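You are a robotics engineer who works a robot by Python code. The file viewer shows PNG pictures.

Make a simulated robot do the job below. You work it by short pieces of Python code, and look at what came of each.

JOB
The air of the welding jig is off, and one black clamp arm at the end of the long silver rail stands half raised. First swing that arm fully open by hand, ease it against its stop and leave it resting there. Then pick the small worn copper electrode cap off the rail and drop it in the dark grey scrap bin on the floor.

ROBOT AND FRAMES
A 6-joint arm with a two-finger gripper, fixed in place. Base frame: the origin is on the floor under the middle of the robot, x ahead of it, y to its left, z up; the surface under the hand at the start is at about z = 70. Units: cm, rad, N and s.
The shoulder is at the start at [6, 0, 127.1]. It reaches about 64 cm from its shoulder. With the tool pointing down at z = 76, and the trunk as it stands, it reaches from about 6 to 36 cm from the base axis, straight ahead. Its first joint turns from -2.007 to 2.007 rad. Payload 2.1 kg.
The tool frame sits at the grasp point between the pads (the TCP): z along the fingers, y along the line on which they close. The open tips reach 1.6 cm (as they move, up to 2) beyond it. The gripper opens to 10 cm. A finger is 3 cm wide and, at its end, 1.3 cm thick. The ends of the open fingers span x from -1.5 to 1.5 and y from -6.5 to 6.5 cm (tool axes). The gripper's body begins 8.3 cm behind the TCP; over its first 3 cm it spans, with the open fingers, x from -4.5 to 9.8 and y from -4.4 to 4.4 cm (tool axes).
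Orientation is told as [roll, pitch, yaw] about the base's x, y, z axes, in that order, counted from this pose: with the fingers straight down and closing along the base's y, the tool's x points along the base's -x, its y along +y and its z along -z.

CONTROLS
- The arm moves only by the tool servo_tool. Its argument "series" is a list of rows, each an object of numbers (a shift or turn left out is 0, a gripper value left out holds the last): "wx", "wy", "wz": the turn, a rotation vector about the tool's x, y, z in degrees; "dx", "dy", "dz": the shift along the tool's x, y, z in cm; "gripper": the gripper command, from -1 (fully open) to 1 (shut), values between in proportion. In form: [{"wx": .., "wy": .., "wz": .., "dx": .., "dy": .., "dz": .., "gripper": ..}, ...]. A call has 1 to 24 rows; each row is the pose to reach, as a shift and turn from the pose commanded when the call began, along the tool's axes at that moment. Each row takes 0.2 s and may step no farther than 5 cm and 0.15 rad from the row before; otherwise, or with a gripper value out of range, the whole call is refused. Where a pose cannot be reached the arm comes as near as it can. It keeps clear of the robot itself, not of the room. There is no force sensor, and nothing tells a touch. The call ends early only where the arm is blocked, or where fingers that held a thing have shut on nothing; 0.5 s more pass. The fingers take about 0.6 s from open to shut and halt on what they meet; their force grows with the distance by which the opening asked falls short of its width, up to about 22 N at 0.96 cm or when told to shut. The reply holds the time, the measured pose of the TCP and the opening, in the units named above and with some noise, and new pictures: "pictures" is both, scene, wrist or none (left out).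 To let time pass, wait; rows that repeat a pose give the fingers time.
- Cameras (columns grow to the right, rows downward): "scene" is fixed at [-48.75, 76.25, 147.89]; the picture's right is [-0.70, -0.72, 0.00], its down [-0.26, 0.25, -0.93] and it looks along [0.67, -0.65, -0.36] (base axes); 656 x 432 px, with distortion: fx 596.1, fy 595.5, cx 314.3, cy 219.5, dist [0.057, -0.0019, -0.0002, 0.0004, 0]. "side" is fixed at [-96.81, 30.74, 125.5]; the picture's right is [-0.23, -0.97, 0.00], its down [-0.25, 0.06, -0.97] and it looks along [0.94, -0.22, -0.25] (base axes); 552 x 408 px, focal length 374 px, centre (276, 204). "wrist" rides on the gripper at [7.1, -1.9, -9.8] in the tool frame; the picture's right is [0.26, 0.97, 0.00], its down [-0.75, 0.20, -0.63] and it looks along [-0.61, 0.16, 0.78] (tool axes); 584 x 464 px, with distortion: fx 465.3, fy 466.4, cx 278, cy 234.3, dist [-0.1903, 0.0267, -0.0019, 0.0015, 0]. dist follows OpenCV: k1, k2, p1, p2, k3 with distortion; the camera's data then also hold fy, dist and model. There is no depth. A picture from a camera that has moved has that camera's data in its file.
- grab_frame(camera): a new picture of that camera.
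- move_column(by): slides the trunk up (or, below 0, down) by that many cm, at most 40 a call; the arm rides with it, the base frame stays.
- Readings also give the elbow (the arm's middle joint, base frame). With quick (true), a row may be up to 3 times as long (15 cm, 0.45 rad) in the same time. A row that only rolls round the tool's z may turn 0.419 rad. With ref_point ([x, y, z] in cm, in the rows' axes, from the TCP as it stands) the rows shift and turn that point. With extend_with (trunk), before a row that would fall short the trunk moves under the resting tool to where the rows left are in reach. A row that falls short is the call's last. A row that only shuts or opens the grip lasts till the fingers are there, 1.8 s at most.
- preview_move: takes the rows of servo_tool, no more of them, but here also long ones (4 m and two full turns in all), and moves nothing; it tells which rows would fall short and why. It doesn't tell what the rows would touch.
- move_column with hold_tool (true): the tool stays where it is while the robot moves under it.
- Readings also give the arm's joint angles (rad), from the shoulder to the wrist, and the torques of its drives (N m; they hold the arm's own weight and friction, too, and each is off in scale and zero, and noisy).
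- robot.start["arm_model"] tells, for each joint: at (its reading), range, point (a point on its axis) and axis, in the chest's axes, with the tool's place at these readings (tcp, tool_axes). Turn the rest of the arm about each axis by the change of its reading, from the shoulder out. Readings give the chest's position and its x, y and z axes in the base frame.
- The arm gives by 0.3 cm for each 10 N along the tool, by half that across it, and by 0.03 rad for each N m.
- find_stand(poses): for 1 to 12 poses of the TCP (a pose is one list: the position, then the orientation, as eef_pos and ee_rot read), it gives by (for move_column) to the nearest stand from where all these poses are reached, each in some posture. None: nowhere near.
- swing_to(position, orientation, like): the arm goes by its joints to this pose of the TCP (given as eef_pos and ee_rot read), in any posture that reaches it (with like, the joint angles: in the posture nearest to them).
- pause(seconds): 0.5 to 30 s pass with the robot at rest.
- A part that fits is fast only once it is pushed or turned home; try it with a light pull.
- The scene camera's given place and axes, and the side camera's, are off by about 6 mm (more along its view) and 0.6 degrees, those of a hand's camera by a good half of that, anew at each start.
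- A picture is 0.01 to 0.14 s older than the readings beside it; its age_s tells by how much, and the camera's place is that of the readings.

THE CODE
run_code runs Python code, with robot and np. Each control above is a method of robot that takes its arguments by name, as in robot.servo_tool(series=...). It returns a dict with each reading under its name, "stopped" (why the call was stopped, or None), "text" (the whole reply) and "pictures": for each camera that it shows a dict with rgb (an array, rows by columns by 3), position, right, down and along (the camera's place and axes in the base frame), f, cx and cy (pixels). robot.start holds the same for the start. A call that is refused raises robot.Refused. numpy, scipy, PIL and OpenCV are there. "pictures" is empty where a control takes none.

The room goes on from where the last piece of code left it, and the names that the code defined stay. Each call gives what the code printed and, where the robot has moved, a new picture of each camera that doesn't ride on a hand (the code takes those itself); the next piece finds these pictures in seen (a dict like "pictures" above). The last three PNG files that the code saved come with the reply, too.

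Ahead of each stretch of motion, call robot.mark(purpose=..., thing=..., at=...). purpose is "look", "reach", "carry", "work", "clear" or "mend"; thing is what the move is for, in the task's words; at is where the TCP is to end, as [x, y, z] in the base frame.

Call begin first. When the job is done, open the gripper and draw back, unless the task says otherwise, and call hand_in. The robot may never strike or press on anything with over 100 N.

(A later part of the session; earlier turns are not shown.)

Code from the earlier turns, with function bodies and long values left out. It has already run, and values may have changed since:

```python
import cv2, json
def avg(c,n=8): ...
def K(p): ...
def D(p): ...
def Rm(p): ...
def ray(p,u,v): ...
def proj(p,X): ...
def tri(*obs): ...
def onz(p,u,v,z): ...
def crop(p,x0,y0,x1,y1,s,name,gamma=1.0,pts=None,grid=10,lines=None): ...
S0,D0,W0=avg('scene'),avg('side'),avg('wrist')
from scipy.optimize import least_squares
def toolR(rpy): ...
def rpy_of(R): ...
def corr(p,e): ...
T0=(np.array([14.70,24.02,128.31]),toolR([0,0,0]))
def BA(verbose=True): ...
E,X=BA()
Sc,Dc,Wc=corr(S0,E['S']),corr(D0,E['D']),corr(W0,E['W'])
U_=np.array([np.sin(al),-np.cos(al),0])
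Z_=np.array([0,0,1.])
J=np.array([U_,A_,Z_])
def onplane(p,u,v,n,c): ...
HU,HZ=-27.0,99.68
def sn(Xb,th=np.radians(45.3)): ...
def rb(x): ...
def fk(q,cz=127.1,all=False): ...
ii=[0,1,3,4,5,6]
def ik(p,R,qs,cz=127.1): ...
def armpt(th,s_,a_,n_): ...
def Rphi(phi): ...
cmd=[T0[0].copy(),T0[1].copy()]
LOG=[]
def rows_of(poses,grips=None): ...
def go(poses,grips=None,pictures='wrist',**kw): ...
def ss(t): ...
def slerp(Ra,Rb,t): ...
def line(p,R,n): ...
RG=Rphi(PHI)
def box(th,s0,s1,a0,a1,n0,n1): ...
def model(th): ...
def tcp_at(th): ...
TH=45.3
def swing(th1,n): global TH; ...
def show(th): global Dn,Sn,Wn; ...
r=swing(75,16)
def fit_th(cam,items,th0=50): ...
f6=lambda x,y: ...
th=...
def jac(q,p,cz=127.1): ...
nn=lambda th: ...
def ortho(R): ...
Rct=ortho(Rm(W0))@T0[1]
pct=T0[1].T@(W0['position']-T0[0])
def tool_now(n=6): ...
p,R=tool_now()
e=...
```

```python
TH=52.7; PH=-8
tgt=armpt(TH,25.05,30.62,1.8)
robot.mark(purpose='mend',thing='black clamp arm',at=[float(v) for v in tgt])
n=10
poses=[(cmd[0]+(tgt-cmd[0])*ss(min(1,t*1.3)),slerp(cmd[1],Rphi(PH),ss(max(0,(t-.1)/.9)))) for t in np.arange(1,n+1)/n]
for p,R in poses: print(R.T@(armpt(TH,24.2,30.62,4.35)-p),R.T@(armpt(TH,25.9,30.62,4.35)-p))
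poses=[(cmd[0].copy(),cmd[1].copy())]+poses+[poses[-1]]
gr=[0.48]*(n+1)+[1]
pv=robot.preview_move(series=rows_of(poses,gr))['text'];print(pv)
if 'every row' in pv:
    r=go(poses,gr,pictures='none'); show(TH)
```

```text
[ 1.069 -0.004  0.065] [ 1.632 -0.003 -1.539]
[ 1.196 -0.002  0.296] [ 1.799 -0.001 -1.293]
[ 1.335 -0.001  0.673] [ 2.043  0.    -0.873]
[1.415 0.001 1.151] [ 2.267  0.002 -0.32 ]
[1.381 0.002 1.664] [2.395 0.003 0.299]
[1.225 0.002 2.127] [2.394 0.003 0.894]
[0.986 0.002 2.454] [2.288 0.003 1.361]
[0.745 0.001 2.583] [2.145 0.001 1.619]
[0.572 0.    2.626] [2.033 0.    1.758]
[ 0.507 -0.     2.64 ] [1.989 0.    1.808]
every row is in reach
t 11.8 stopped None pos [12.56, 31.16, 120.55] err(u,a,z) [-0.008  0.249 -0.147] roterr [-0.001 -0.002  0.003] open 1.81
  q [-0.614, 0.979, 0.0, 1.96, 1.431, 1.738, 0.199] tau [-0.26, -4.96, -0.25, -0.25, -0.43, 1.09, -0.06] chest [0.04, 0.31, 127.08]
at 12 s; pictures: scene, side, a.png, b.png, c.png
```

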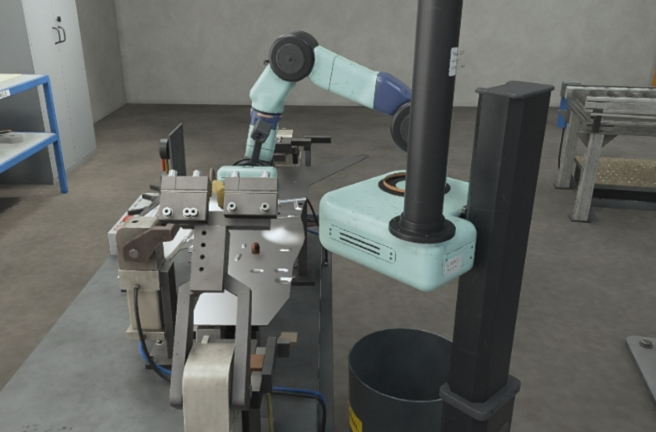

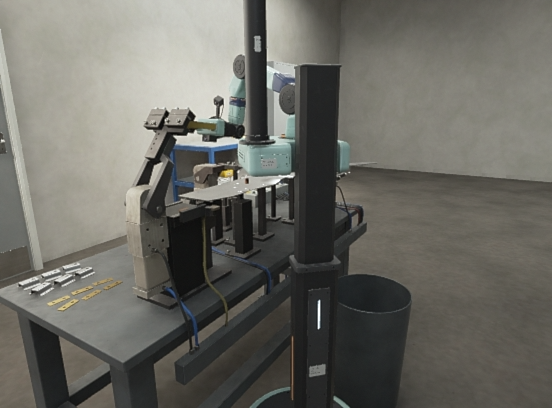

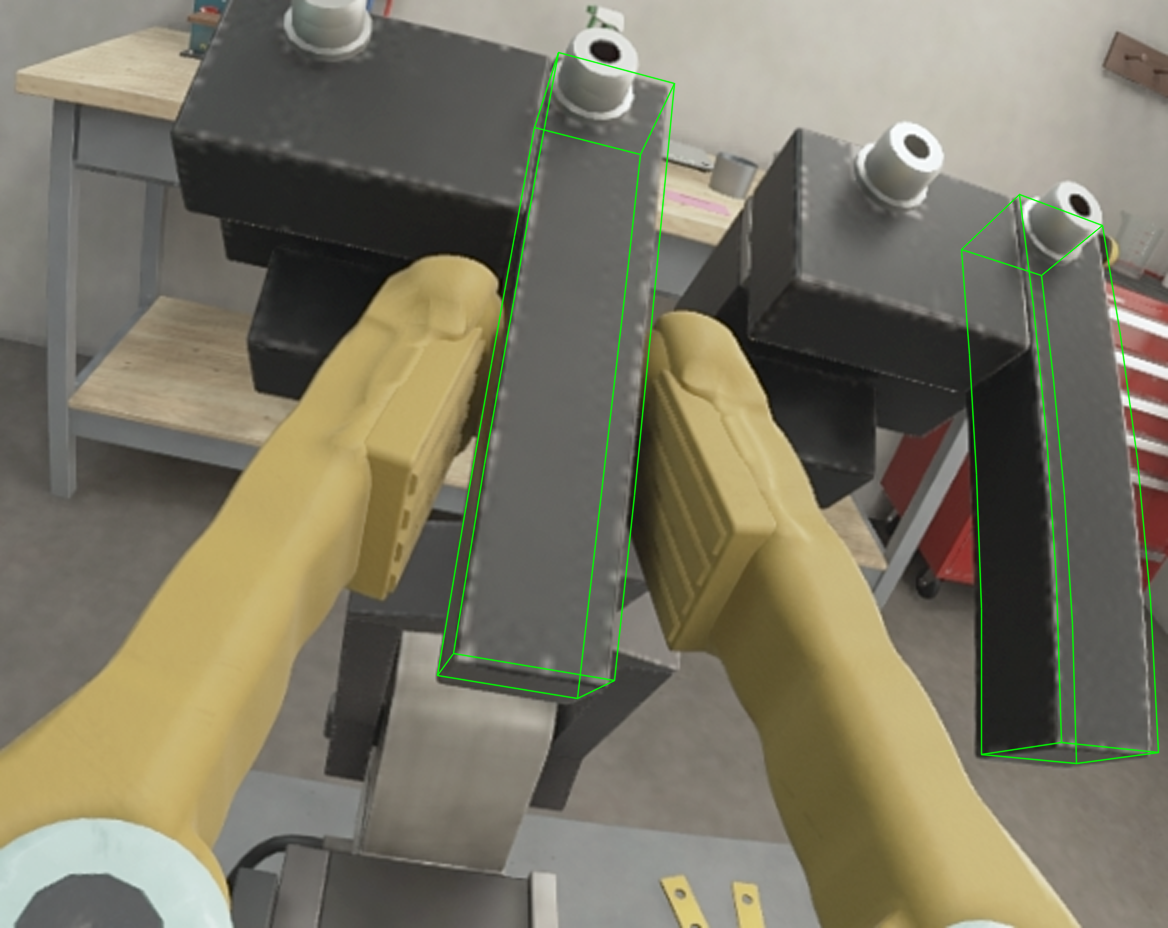

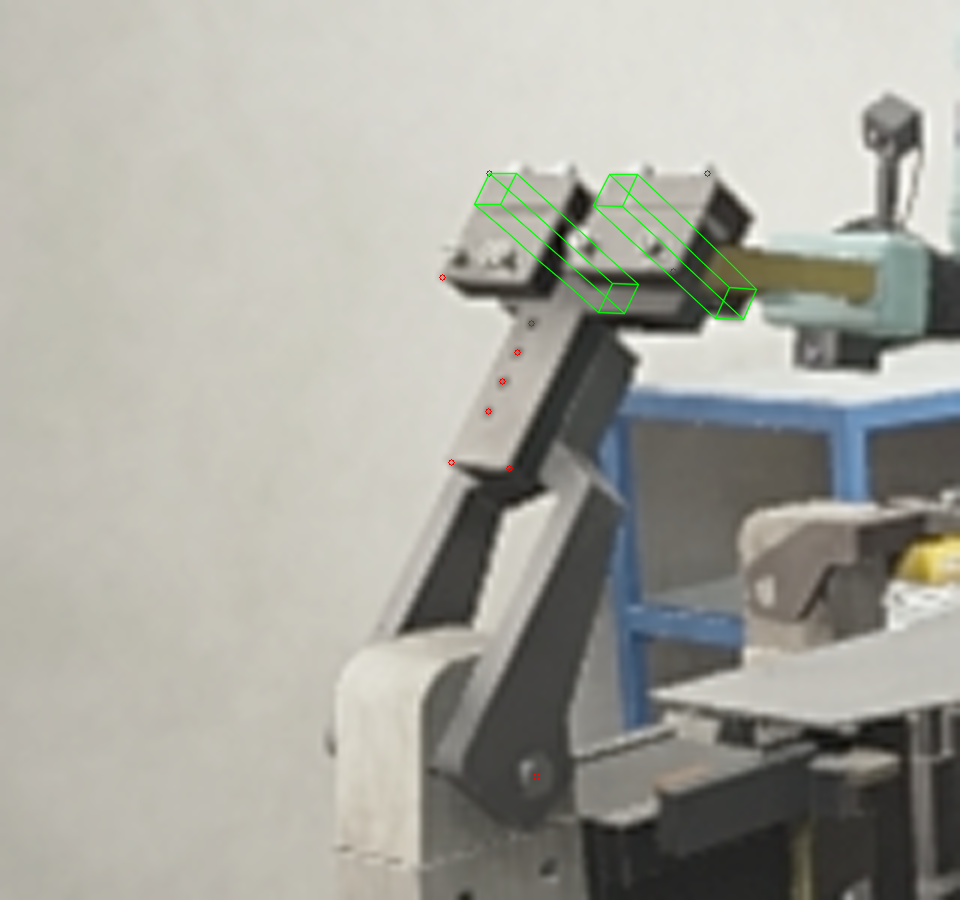

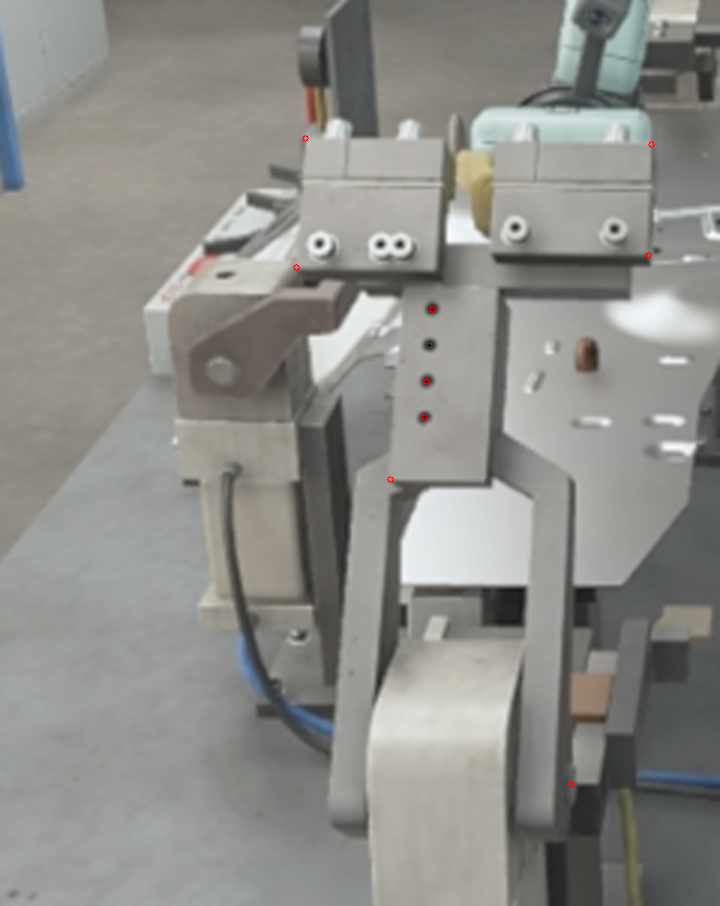

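```python
def phi_at(th): return float(np.interp(th,[52.7,70,90,105,120,137],[-8,-5,6,17,27,32]))
def tcp_at(th): return armpt(th,25.05,30.62,1.8)
def swing(th1,n,prof=ss):
    global TH
    ths=[TH+(th1-TH)*prof(t) for t in np.arange(1,n+1)/n]
    r=go([(tcp_at(t),Rphi(phi_at(t))) for t in ths],pictures='none'); TH=th1
    if r['stopped']:
        cmd[0]=np.array(r['eef_pos']);cmd[1]=toolR(r['ee_rot'])
        j=J@cmd[0];TH=np.degrees(np.arctan2(j[2]-HZ,j[0]-HU)-np.arctan2(1.8,25.05))
    j=J@np.array(r['eef_pos']);print('  hand angle',np.degrees(np.arctan2(j[2]-HZ,j[0]-HU)-np.arctan2(1.8,25.05)),'radius',np.hypot(j[2]-HZ,j[0]-HU),'axes',r['chest axes'])
    return r
robot.mark(purpose='work',thing='black clamp arm',at=[float(v) for v in tcp_at(105)])
r=swing(62,14); show(TH-2)
```

```text
t 14.7 stopped None pos [10.87, 32.53, 122.27] err(u,a,z) [ 1.406  0.015 -0.373] roterr [-0.004 -0.007  0.004] open 1.81
  q [-0.724, 0.873, 0.0, 2.026, 1.534, 1.682, 0.241] tau [-5.31, -8.75, -0.19, -1.21, 0.85, 3.71, 0.04] chest [0.64, -0.29, 127.04]
  hand angle 58.75553975847818 radius 25.383772459719104 axes [[1.0, 0.0, -0.0054], [0.0, 1.0, 0.0029], [0.0054, -0.0029, 1.0]]
at 15 s; pictures: scene, side, a.png, b.png, c.png
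```

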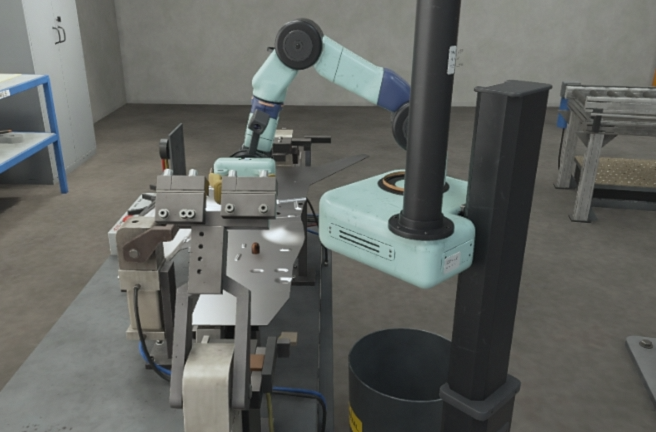

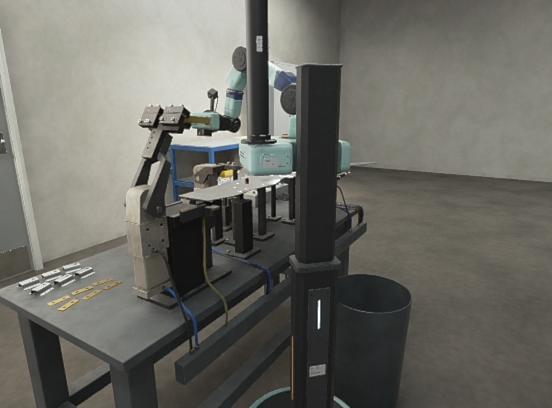

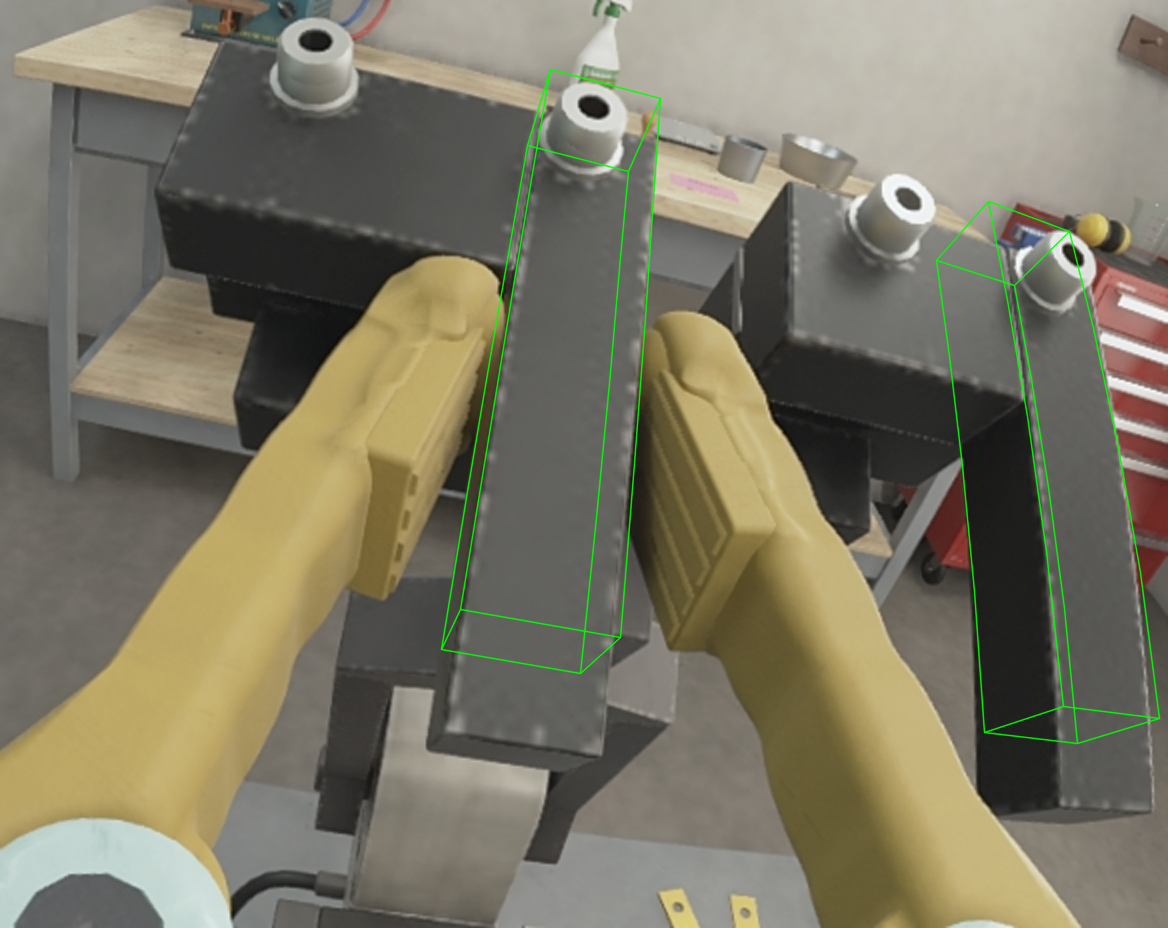

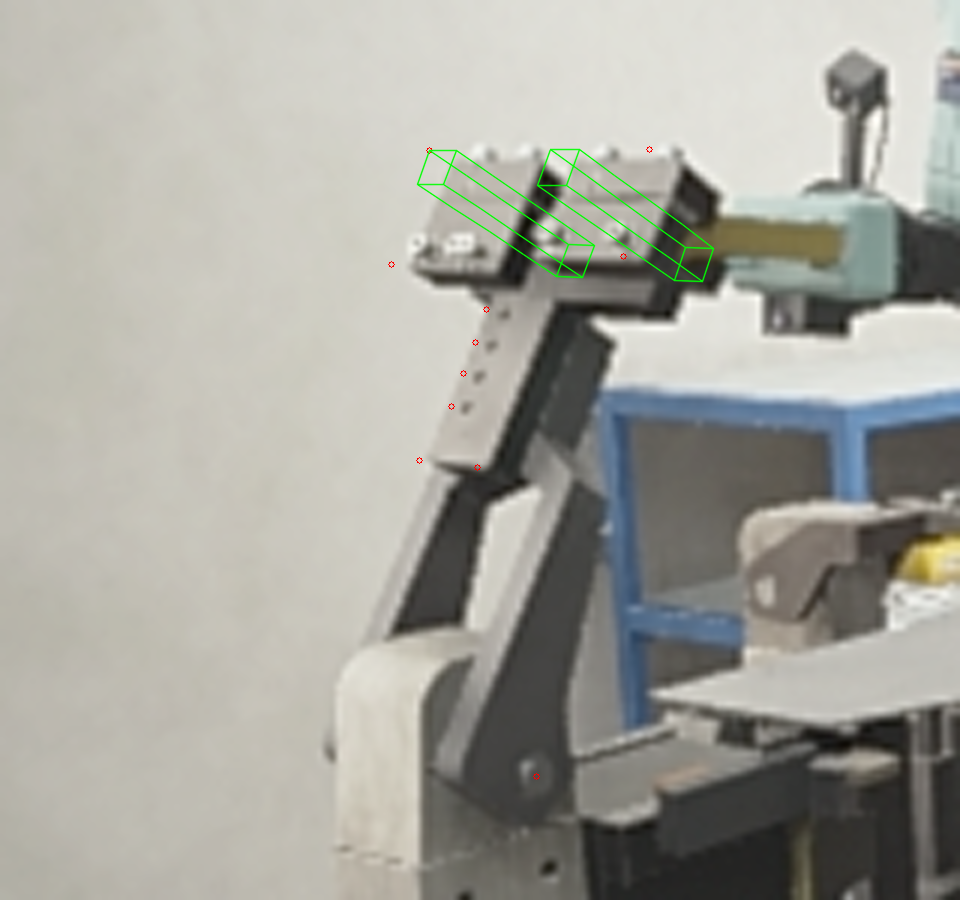

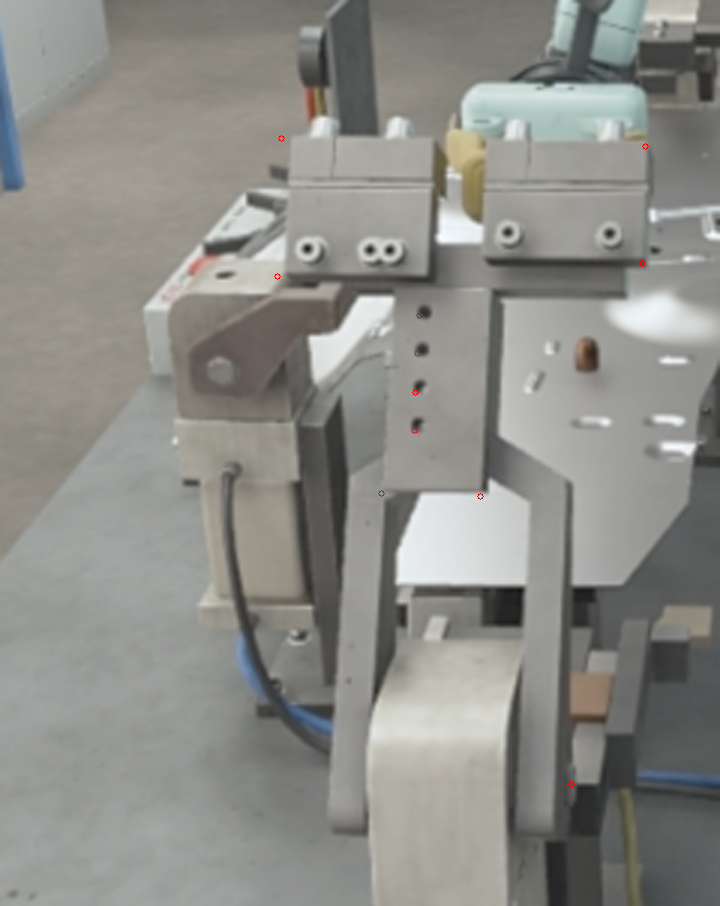

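```python
def trap(t,a=0.2):
    v=1/(1-a)
    return v*t*t/(2*a) if t<a else (1-v*(1-t)**2/(2*a) if t>1-a else v*(t-a/2))
r=swing(82,24,trap); show(TH-4)
```

```text
t 19.8 stopped None pos [4.95, 38.66, 124.61] err(u,a,z) [ 1.352  0.134 -0.127] roterr [-0.002 -0.005  0.005] open 1.81
  q [-1.035, 0.674, 0.0, 2.026, 1.78, 1.431, 0.429] tau [-5.21, -7.1, -0.27, -2.57, 0.45, 1.76, 0.02] chest [0.52, -0.38, 127.09]
  hand angle 78.90151416327757 radius 25.116600818495233 axes [[1.0, 0.0001, -0.0048], [-0.0001, 1.0, 0.0031], [0.0048, -0.0031, 1.0]]
at 20 s; pictures: scene, side, a.png, b.png, c.png
```

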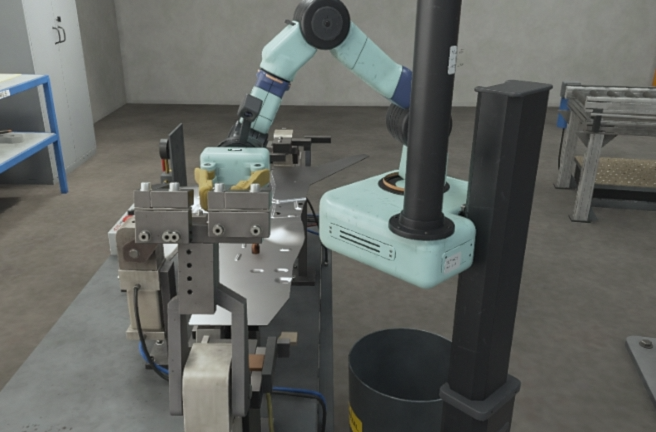

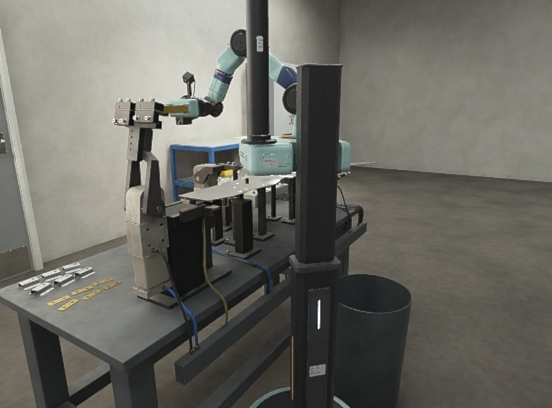

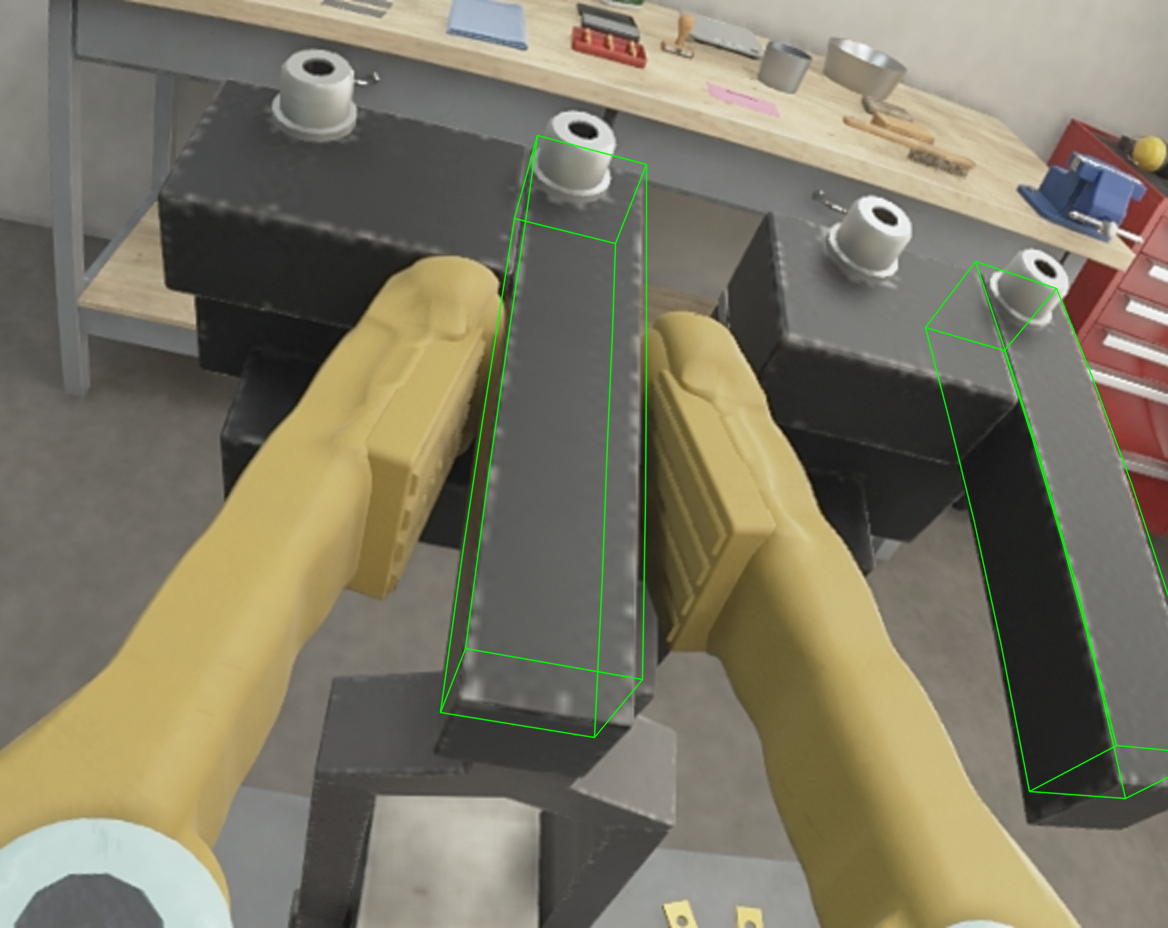

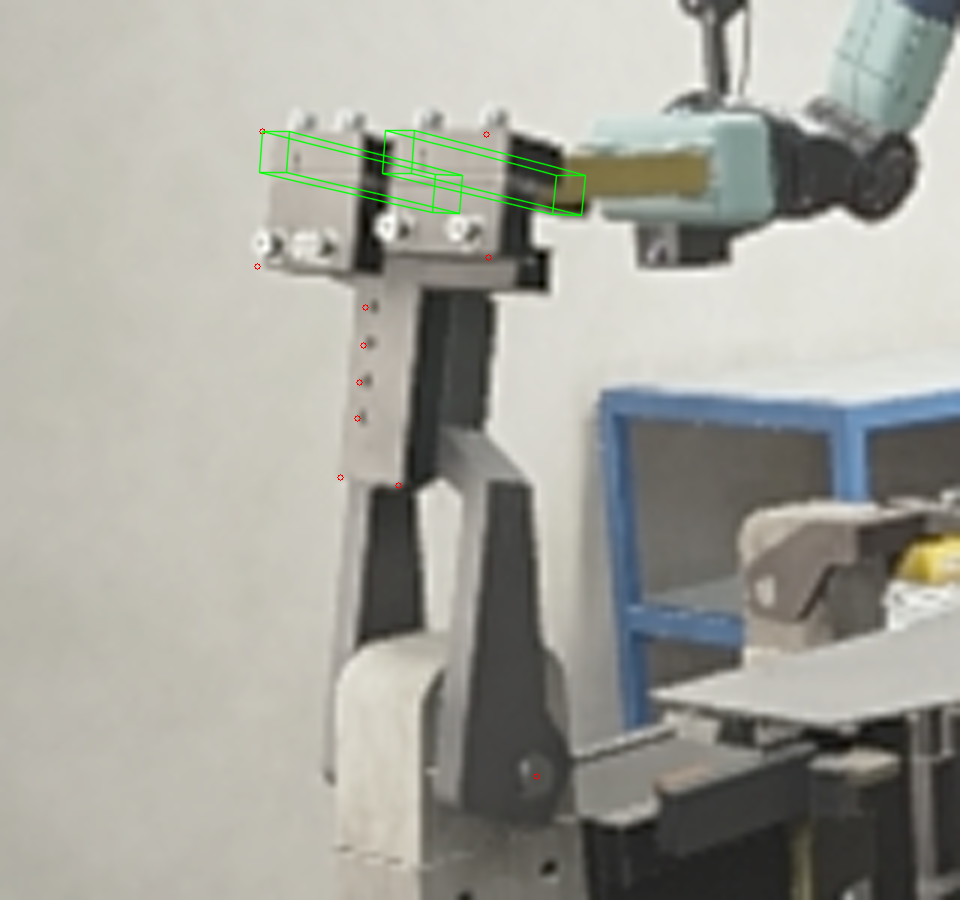

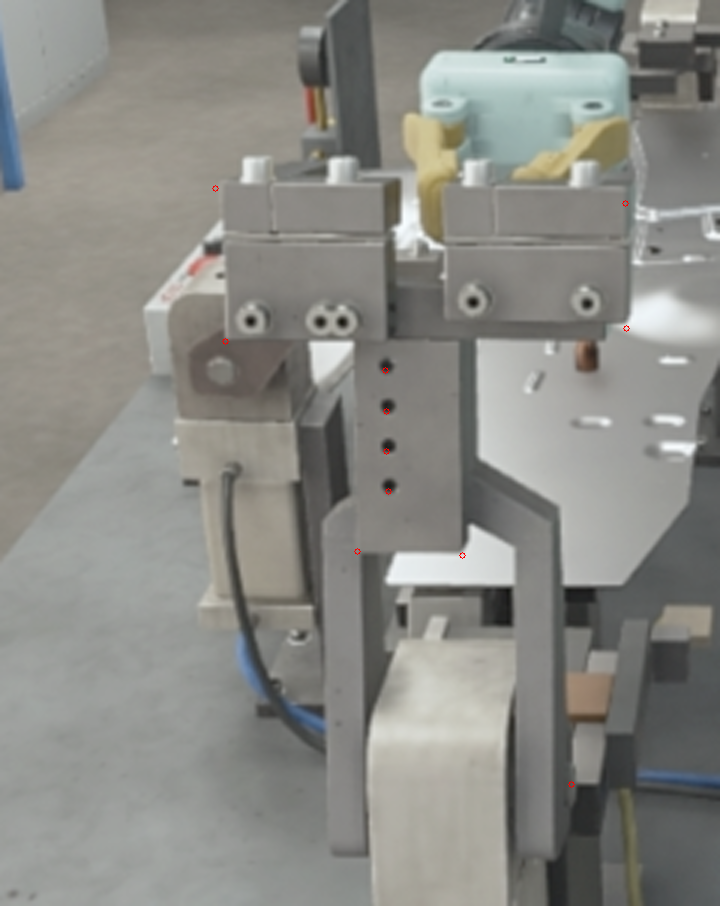

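```python
def lag(r):
    j=J@np.array(r['eef_pos']);return TH-np.degrees(np.arctan2(j[2]-HZ,j[0]-HU)-np.arctan2(1.8,25.05))
def force(r): return r['joint torques'][0]/(jac(r['joint angles'],np.array(r['eef_pos']))@nn(TH))[0]
H=[(TH,lag(r),force(r))]
while TH<106:
    r=swing(TH+5,7,trap); H.append((TH,lag(r),force(r))); print('  ->',np.round(H[-1],2))
    if r['stopped'] or H[-1][1]>H[-2][1]+0.6 or H[-1][2]>H[-2][2]+4 or H[-1][1]<0.5: break
show(TH-lag(r)-2.1)
```

```text
t 21.7 stopped None pos [3.41, 40.34, 124.76] err(u,a,z) [ 1.265  0.225 -0.03 ] roterr [ 0.    -0.004  0.007] open 1.81
  q [-1.117, 0.648, 0.0, 1.986, 1.82, 1.339, 0.489] tau [-5.4, -6.16, -0.22, -2.71, 0.39, 1.61, -0.02] chest [0.53, -0.39, 127.09]
  hand angle 84.11157338398563 radius 25.09208647174197 axes [[1.0, 0.0, -0.0049], [0.0, 1.0, 0.0032], [0.0049, -0.0032, 1.0]]
  -> [87.    2.89 20.32]
t 23.5 stopped None pos [1.8, 41.74, 124.83] err(u,a,z) [1.324 0.069 0.178] roterr [ 0.004 -0.002  0.005] open 1.81
  q [-1.19, 0.637, 0.0, 1.934, 1.845, 1.243, 0.548] tau [-5.12, -4.35, -0.18, -2.06, -0.09, 0.84, 0.0] chest [0.5, -0.4, 127.09]
  hand angle 88.96062086096832 radius 25.186160512148536 axes [[1.0, 0.0, -0.0046], [0.0, 1.0, 0.0033], [0.0046, -0.0033, 1.0]]
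  -> [92.    3.04 19.36]
t 25.3 stopped None pos [0.1, 43.41, 124.47] err(u,a,z) [1.107 0.039 0.146] roterr [0.01  0.001 0.004] open 1.81
  q [-1.267, 0.634, 0.0, 1.864, 1.848, 1.131, 0.621] tau [-4.88, -3.67, -0.16, -1.73, -0.22, 0.7, -0.03] chest [0.59, -0.31, 126.99]
  hand angle 94.45128552152238 radius 25.069342648129723 axes [[1.0, 0.0001, -0.0042], [-0.0001, 1.0, 0.003], [0.0042, -0.003, 1.0]]
  -> [97.    2.55 18.61]
t 27.1 stopped None pos [-1.44, 44.97, 124.15] err(u,a,z) [1.045 0.046 0.342] roterr [0.01  0.    0.002] open 1.81
  q [-1.339, 0.644, 0.0, 1.782, 1.831, 1.018, 0.707] tau [-4.98, -3.14, -0.18, -1.25, -0.52, 0.78, 0.01] chest [0.48, -0.21, 126.99]
  hand angle 99.49918870734346 radius 25.176884177481362 axes [[1.0, -0.0001, -0.0041], [0.0002, 1.0, 0.0023], [0.0041, -0.0023, 1.0]]
  -> [102.     2.5   19.26]
t 28.6 stopped None pos [-2.48, 45.84, 123.63] err(u,a,z) [ 1.771 -0.079  0.521] roterr [0.016 0.01  0.006] open 1.81
  q [-1.395, 0.674, 0.0, 1.682, 1.785, 0.927, 0.806] tau [-7.61, -1.6, -0.25, -0.91, -0.68, 0.31, -0.09] chest [0.74, -0.71, 127.06]
  hand angle 102.78485297980866 radius 25.030315813771786 axes [[1.0, -0.0009, -0.0063], [0.0009, 1.0, 0.0063], [0.0063, -0.0063, 1.0]]
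  -> [107.     4.22  30.25]
at 29 s; pictures: scene, side, a.png, b.png, c.png
```

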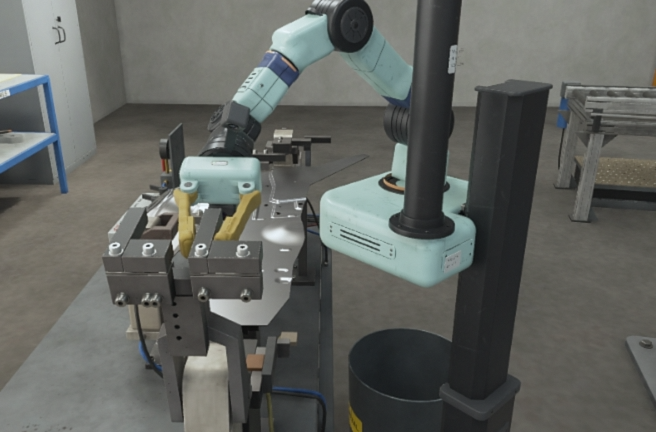

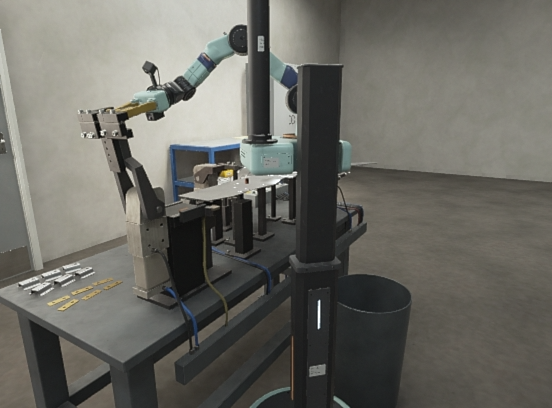

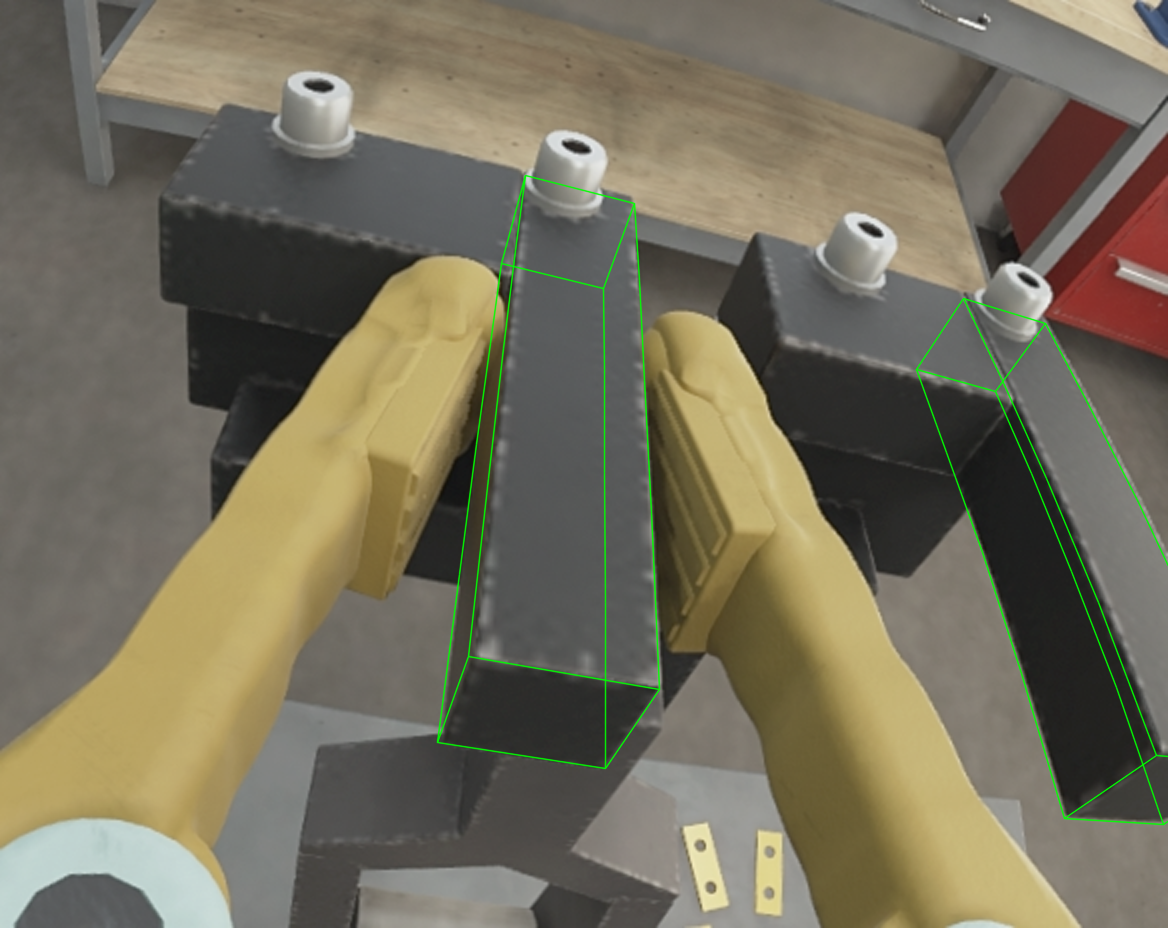

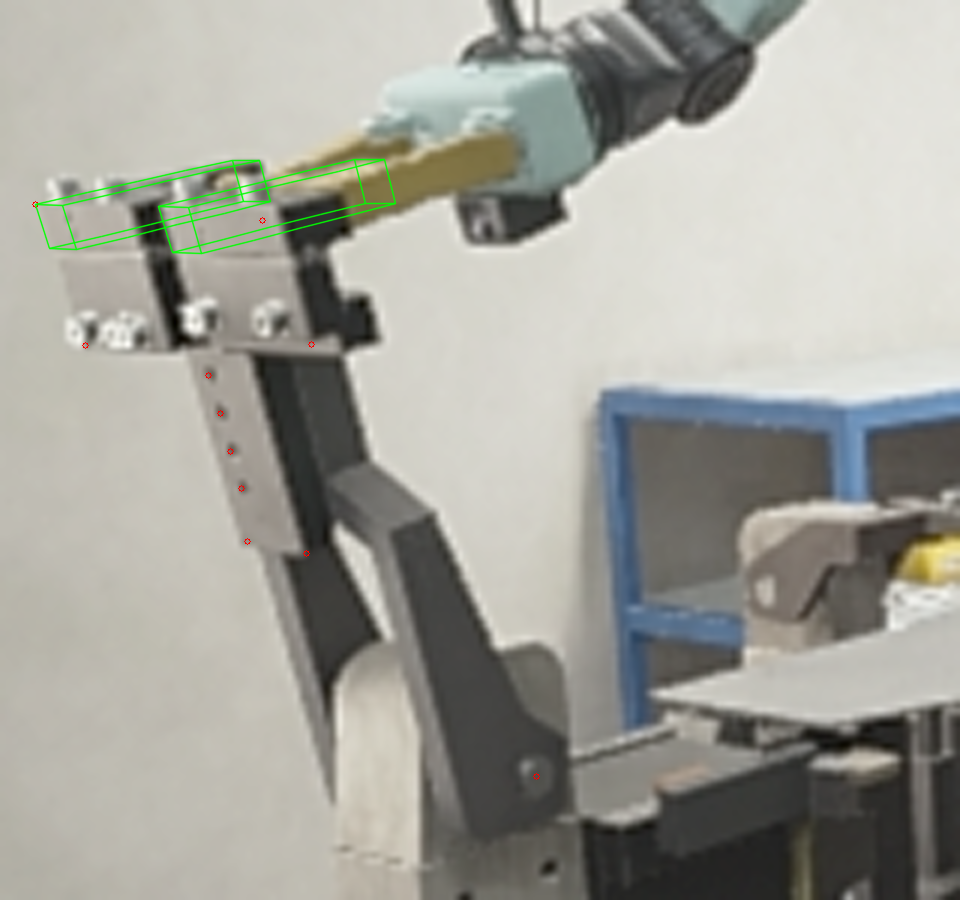

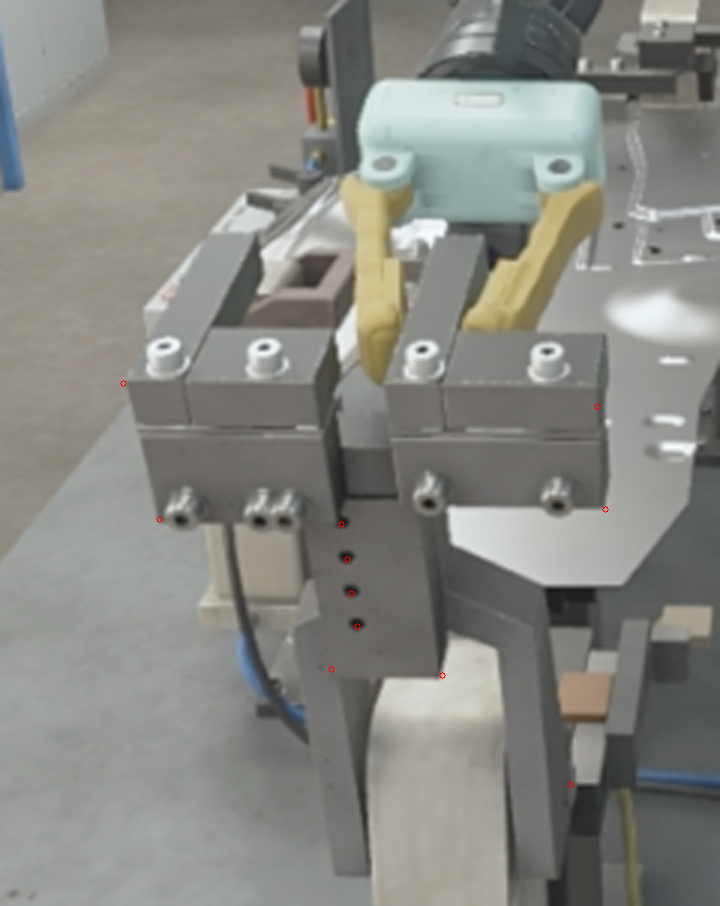

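```python
def track(a,b,pts):
    ga=cv2.cvtColor(a['rgb'],cv2.COLOR_RGB2GRAY);gb=cv2.cvtColor(b['rgb'],cv2.COLOR_RGB2GRAY)
    p0=np.array(pts,np.float32).reshape(-1,1,2)
    p1,st,er=cv2.calcOpticalFlowPyrLK(ga,gb,p0,None,winSize=(11,11),maxLevel=1)
    return (p1-p0)[:,0]
scr=[(120.3,299.3),(146.5,299.5),(202.7,294),(245.5,295),(148,250),(242.3,250)]
Sa=Sn
print('px per degree',proj(Sc,armpt(101,21.85,30.4,8.2))-proj(Sc,armpt(100,21.85,30.4,8.2)))
r=swing(TH+1.4,5,trap); print(lag(r),force(r))
show(100.4); print(track(Sa,Sn,scr))
```

```text
px per degree [[-0.575  3.772]]
t 29.7 stopped None pos [-2.48, 45.85, 123.64] err(u,a,z) [ 2.334 -0.072  0.759] roterr [0.018 0.016 0.008] open 1.81
  q [-1.405, 0.681, 0.0, 1.656, 1.765, 0.908, 0.84] tau [-8.12, -1.0, -0.19, -0.68, -0.62, 0.04, -0.14] chest [1.03, -1.0, 127.09]
  hand angle 102.79373792291058 radius 25.04194663946574 axes [[1.0, -0.0005, -0.0084], [0.0006, 1.0, 0.0086], [0.0084, -0.0086, 0.9999]]
5.606262077089426 32.514417174358215
[[ 0.003  0.   ]
 [-0.004 -0.001]
 [-0.     0.005]
 [-0.001 -0.002]
 [-0.     0.   ]
 [ 0.001  0.005]]
at 30 s; pictures: scene, side, a.png, b.png, c.png
```

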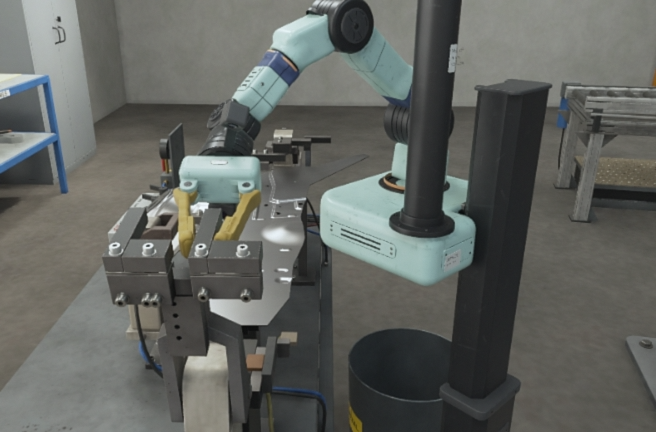

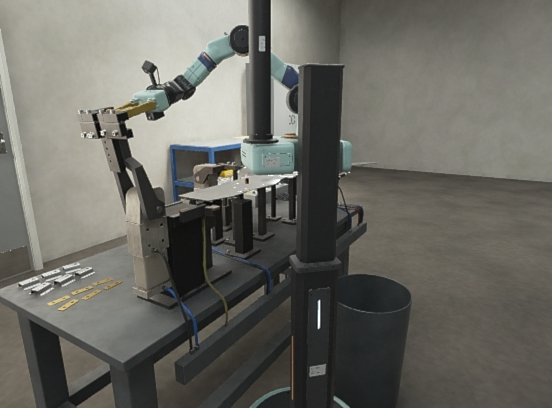

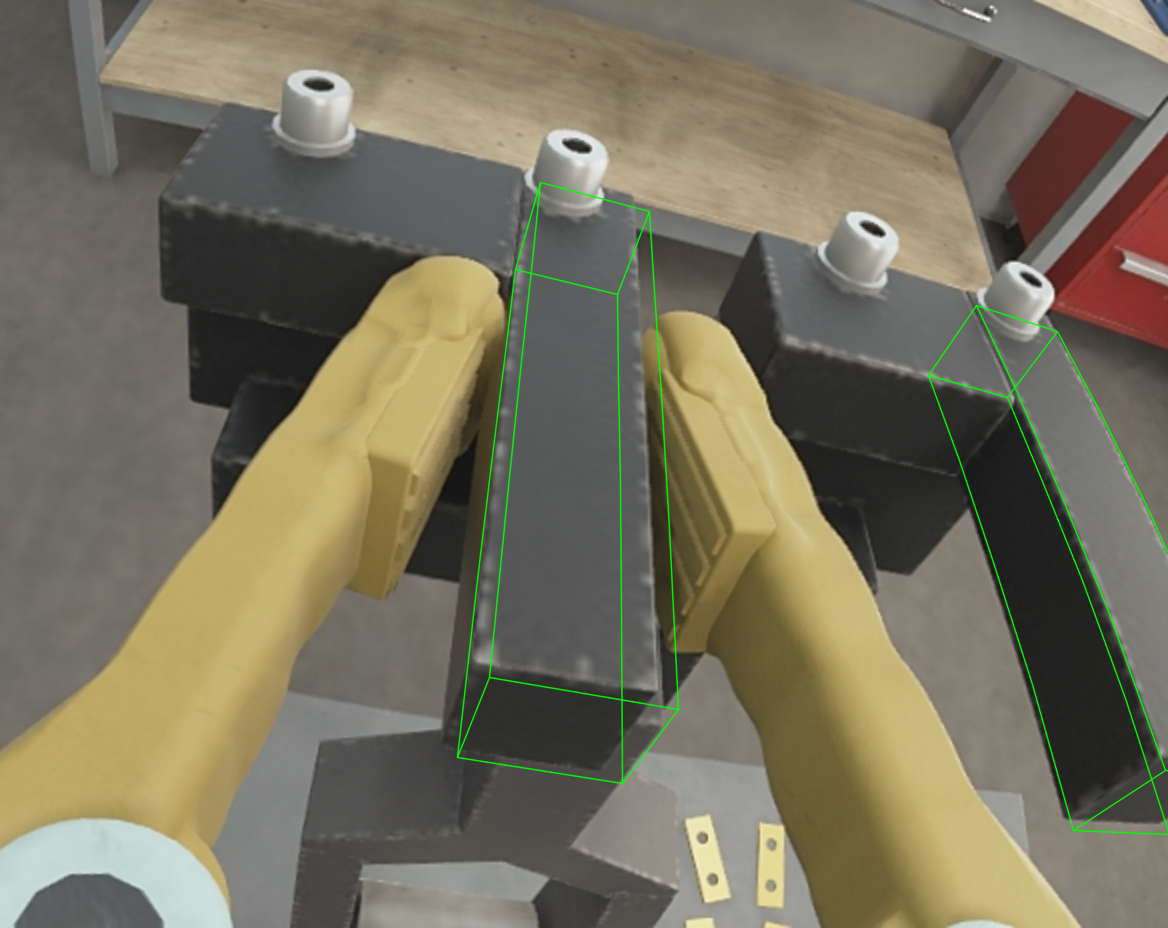

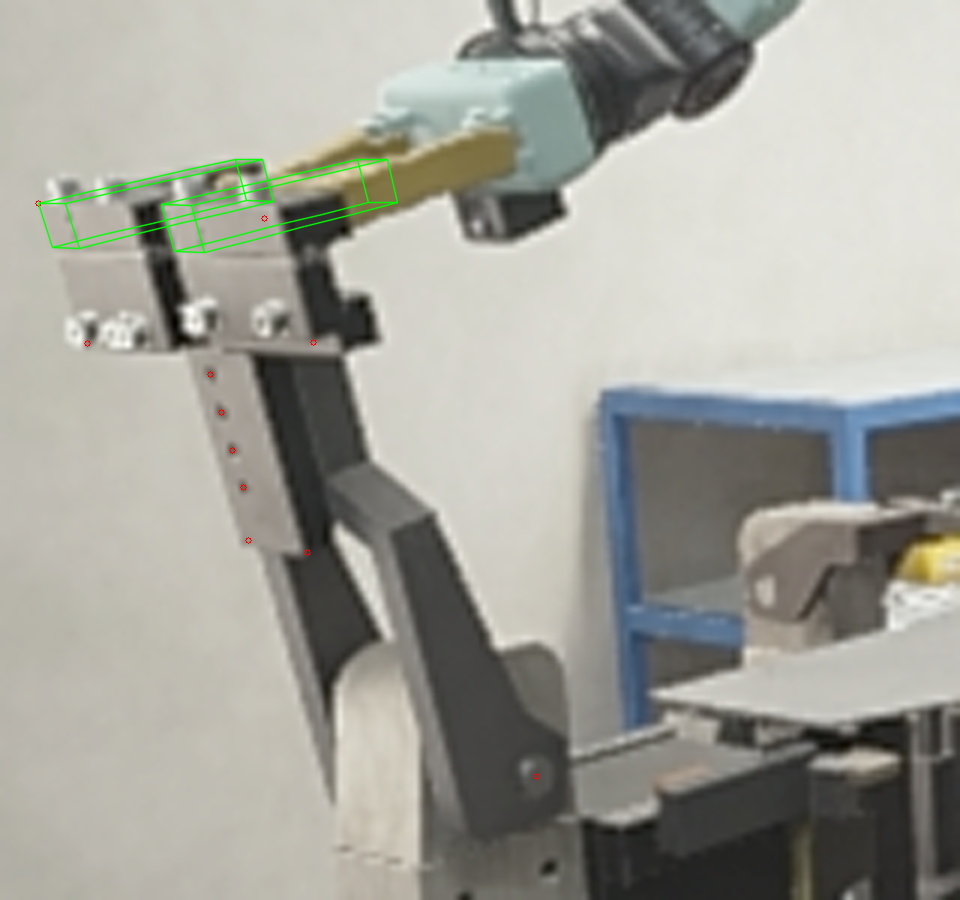

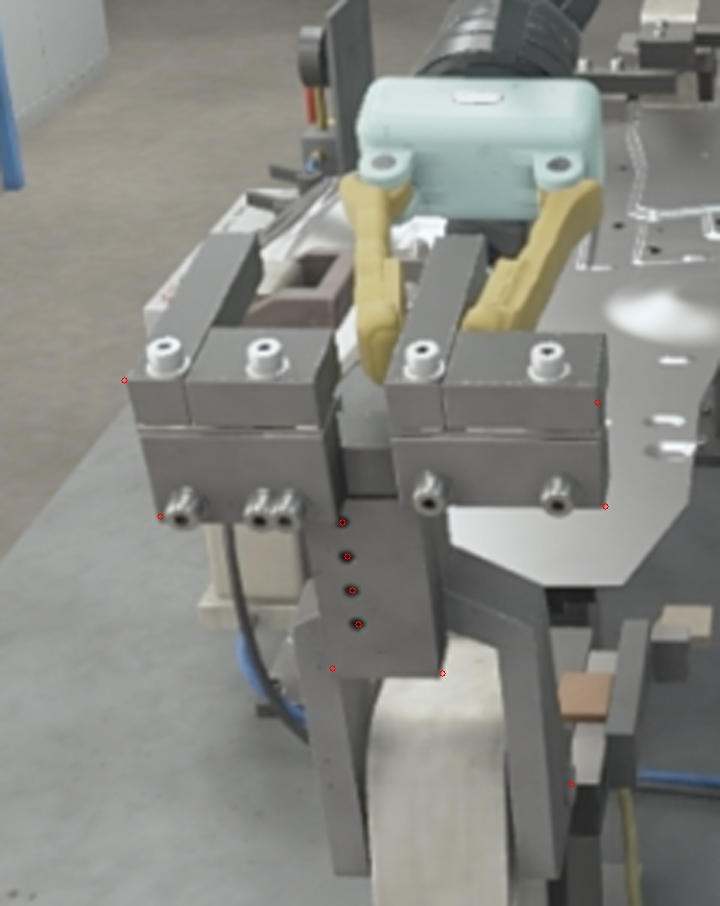

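```python
Sstop=Sn
Rr=Rphi(phi_at(104))
p1=tcp_at(103.3); back=p1-nn(100.4)*8.5
robot.mark(purpose='clear',thing='black clamp arm',at=[float(v) for v in back])
poses=line(p1,Rr,6); gr=[1]*6
poses+=[poses[-1]]; gr+=[0.15]
poses+=[(p1+(back-p1)*ss(t),Rr) for t in np.arange(1,8)/7]; gr+=[0.15]*7
r=go(poses,gr,pictures='none')
show(100.4); print(track(Sstop,Sn,scr))
print('side clamp top hole',J@tri((Sc,135,221),(Wc,201.5,350.5))[0],tri((Sc,135,221),(Wc,201.5,350.5))[1])
print('its finger', J@onz(Wc,124,254,98.2),J@onz(Wc,100,297,106))
```

```text
t 33.4 stopped None pos [3.2, 39.98, 125.03] err(u,a,z) [ 0.04  -0.178 -0.148] roterr [ 0.001 -0.005 -0.001] open 4.24
  q [-1.121, 0.478, 0.0, 1.983, 1.648, 1.136, 0.709] tau [0.66, -5.8, -0.15, -2.25, 0.65, 0.97, -0.08] chest [-0.04, -0.08, 127.11]
[[ 0.    -0.001]
 [ 0.001  0.005]
 [ 0.003 -0.014]
 [ 0.003 -0.003]
 [-0.004 -0.002]
 [ 0.008 -0.006]]
side clamp top hole [ 21.305  56.707 103.01 ] [array([-0.2, -0.2]), array([-0.1, -0.4])]
its finger [22.848 42.495 98.2  ] [ 22.692  41.448 106.   ]
at 33 s; pictures: scene, side, a.png, b.png, c.png
```

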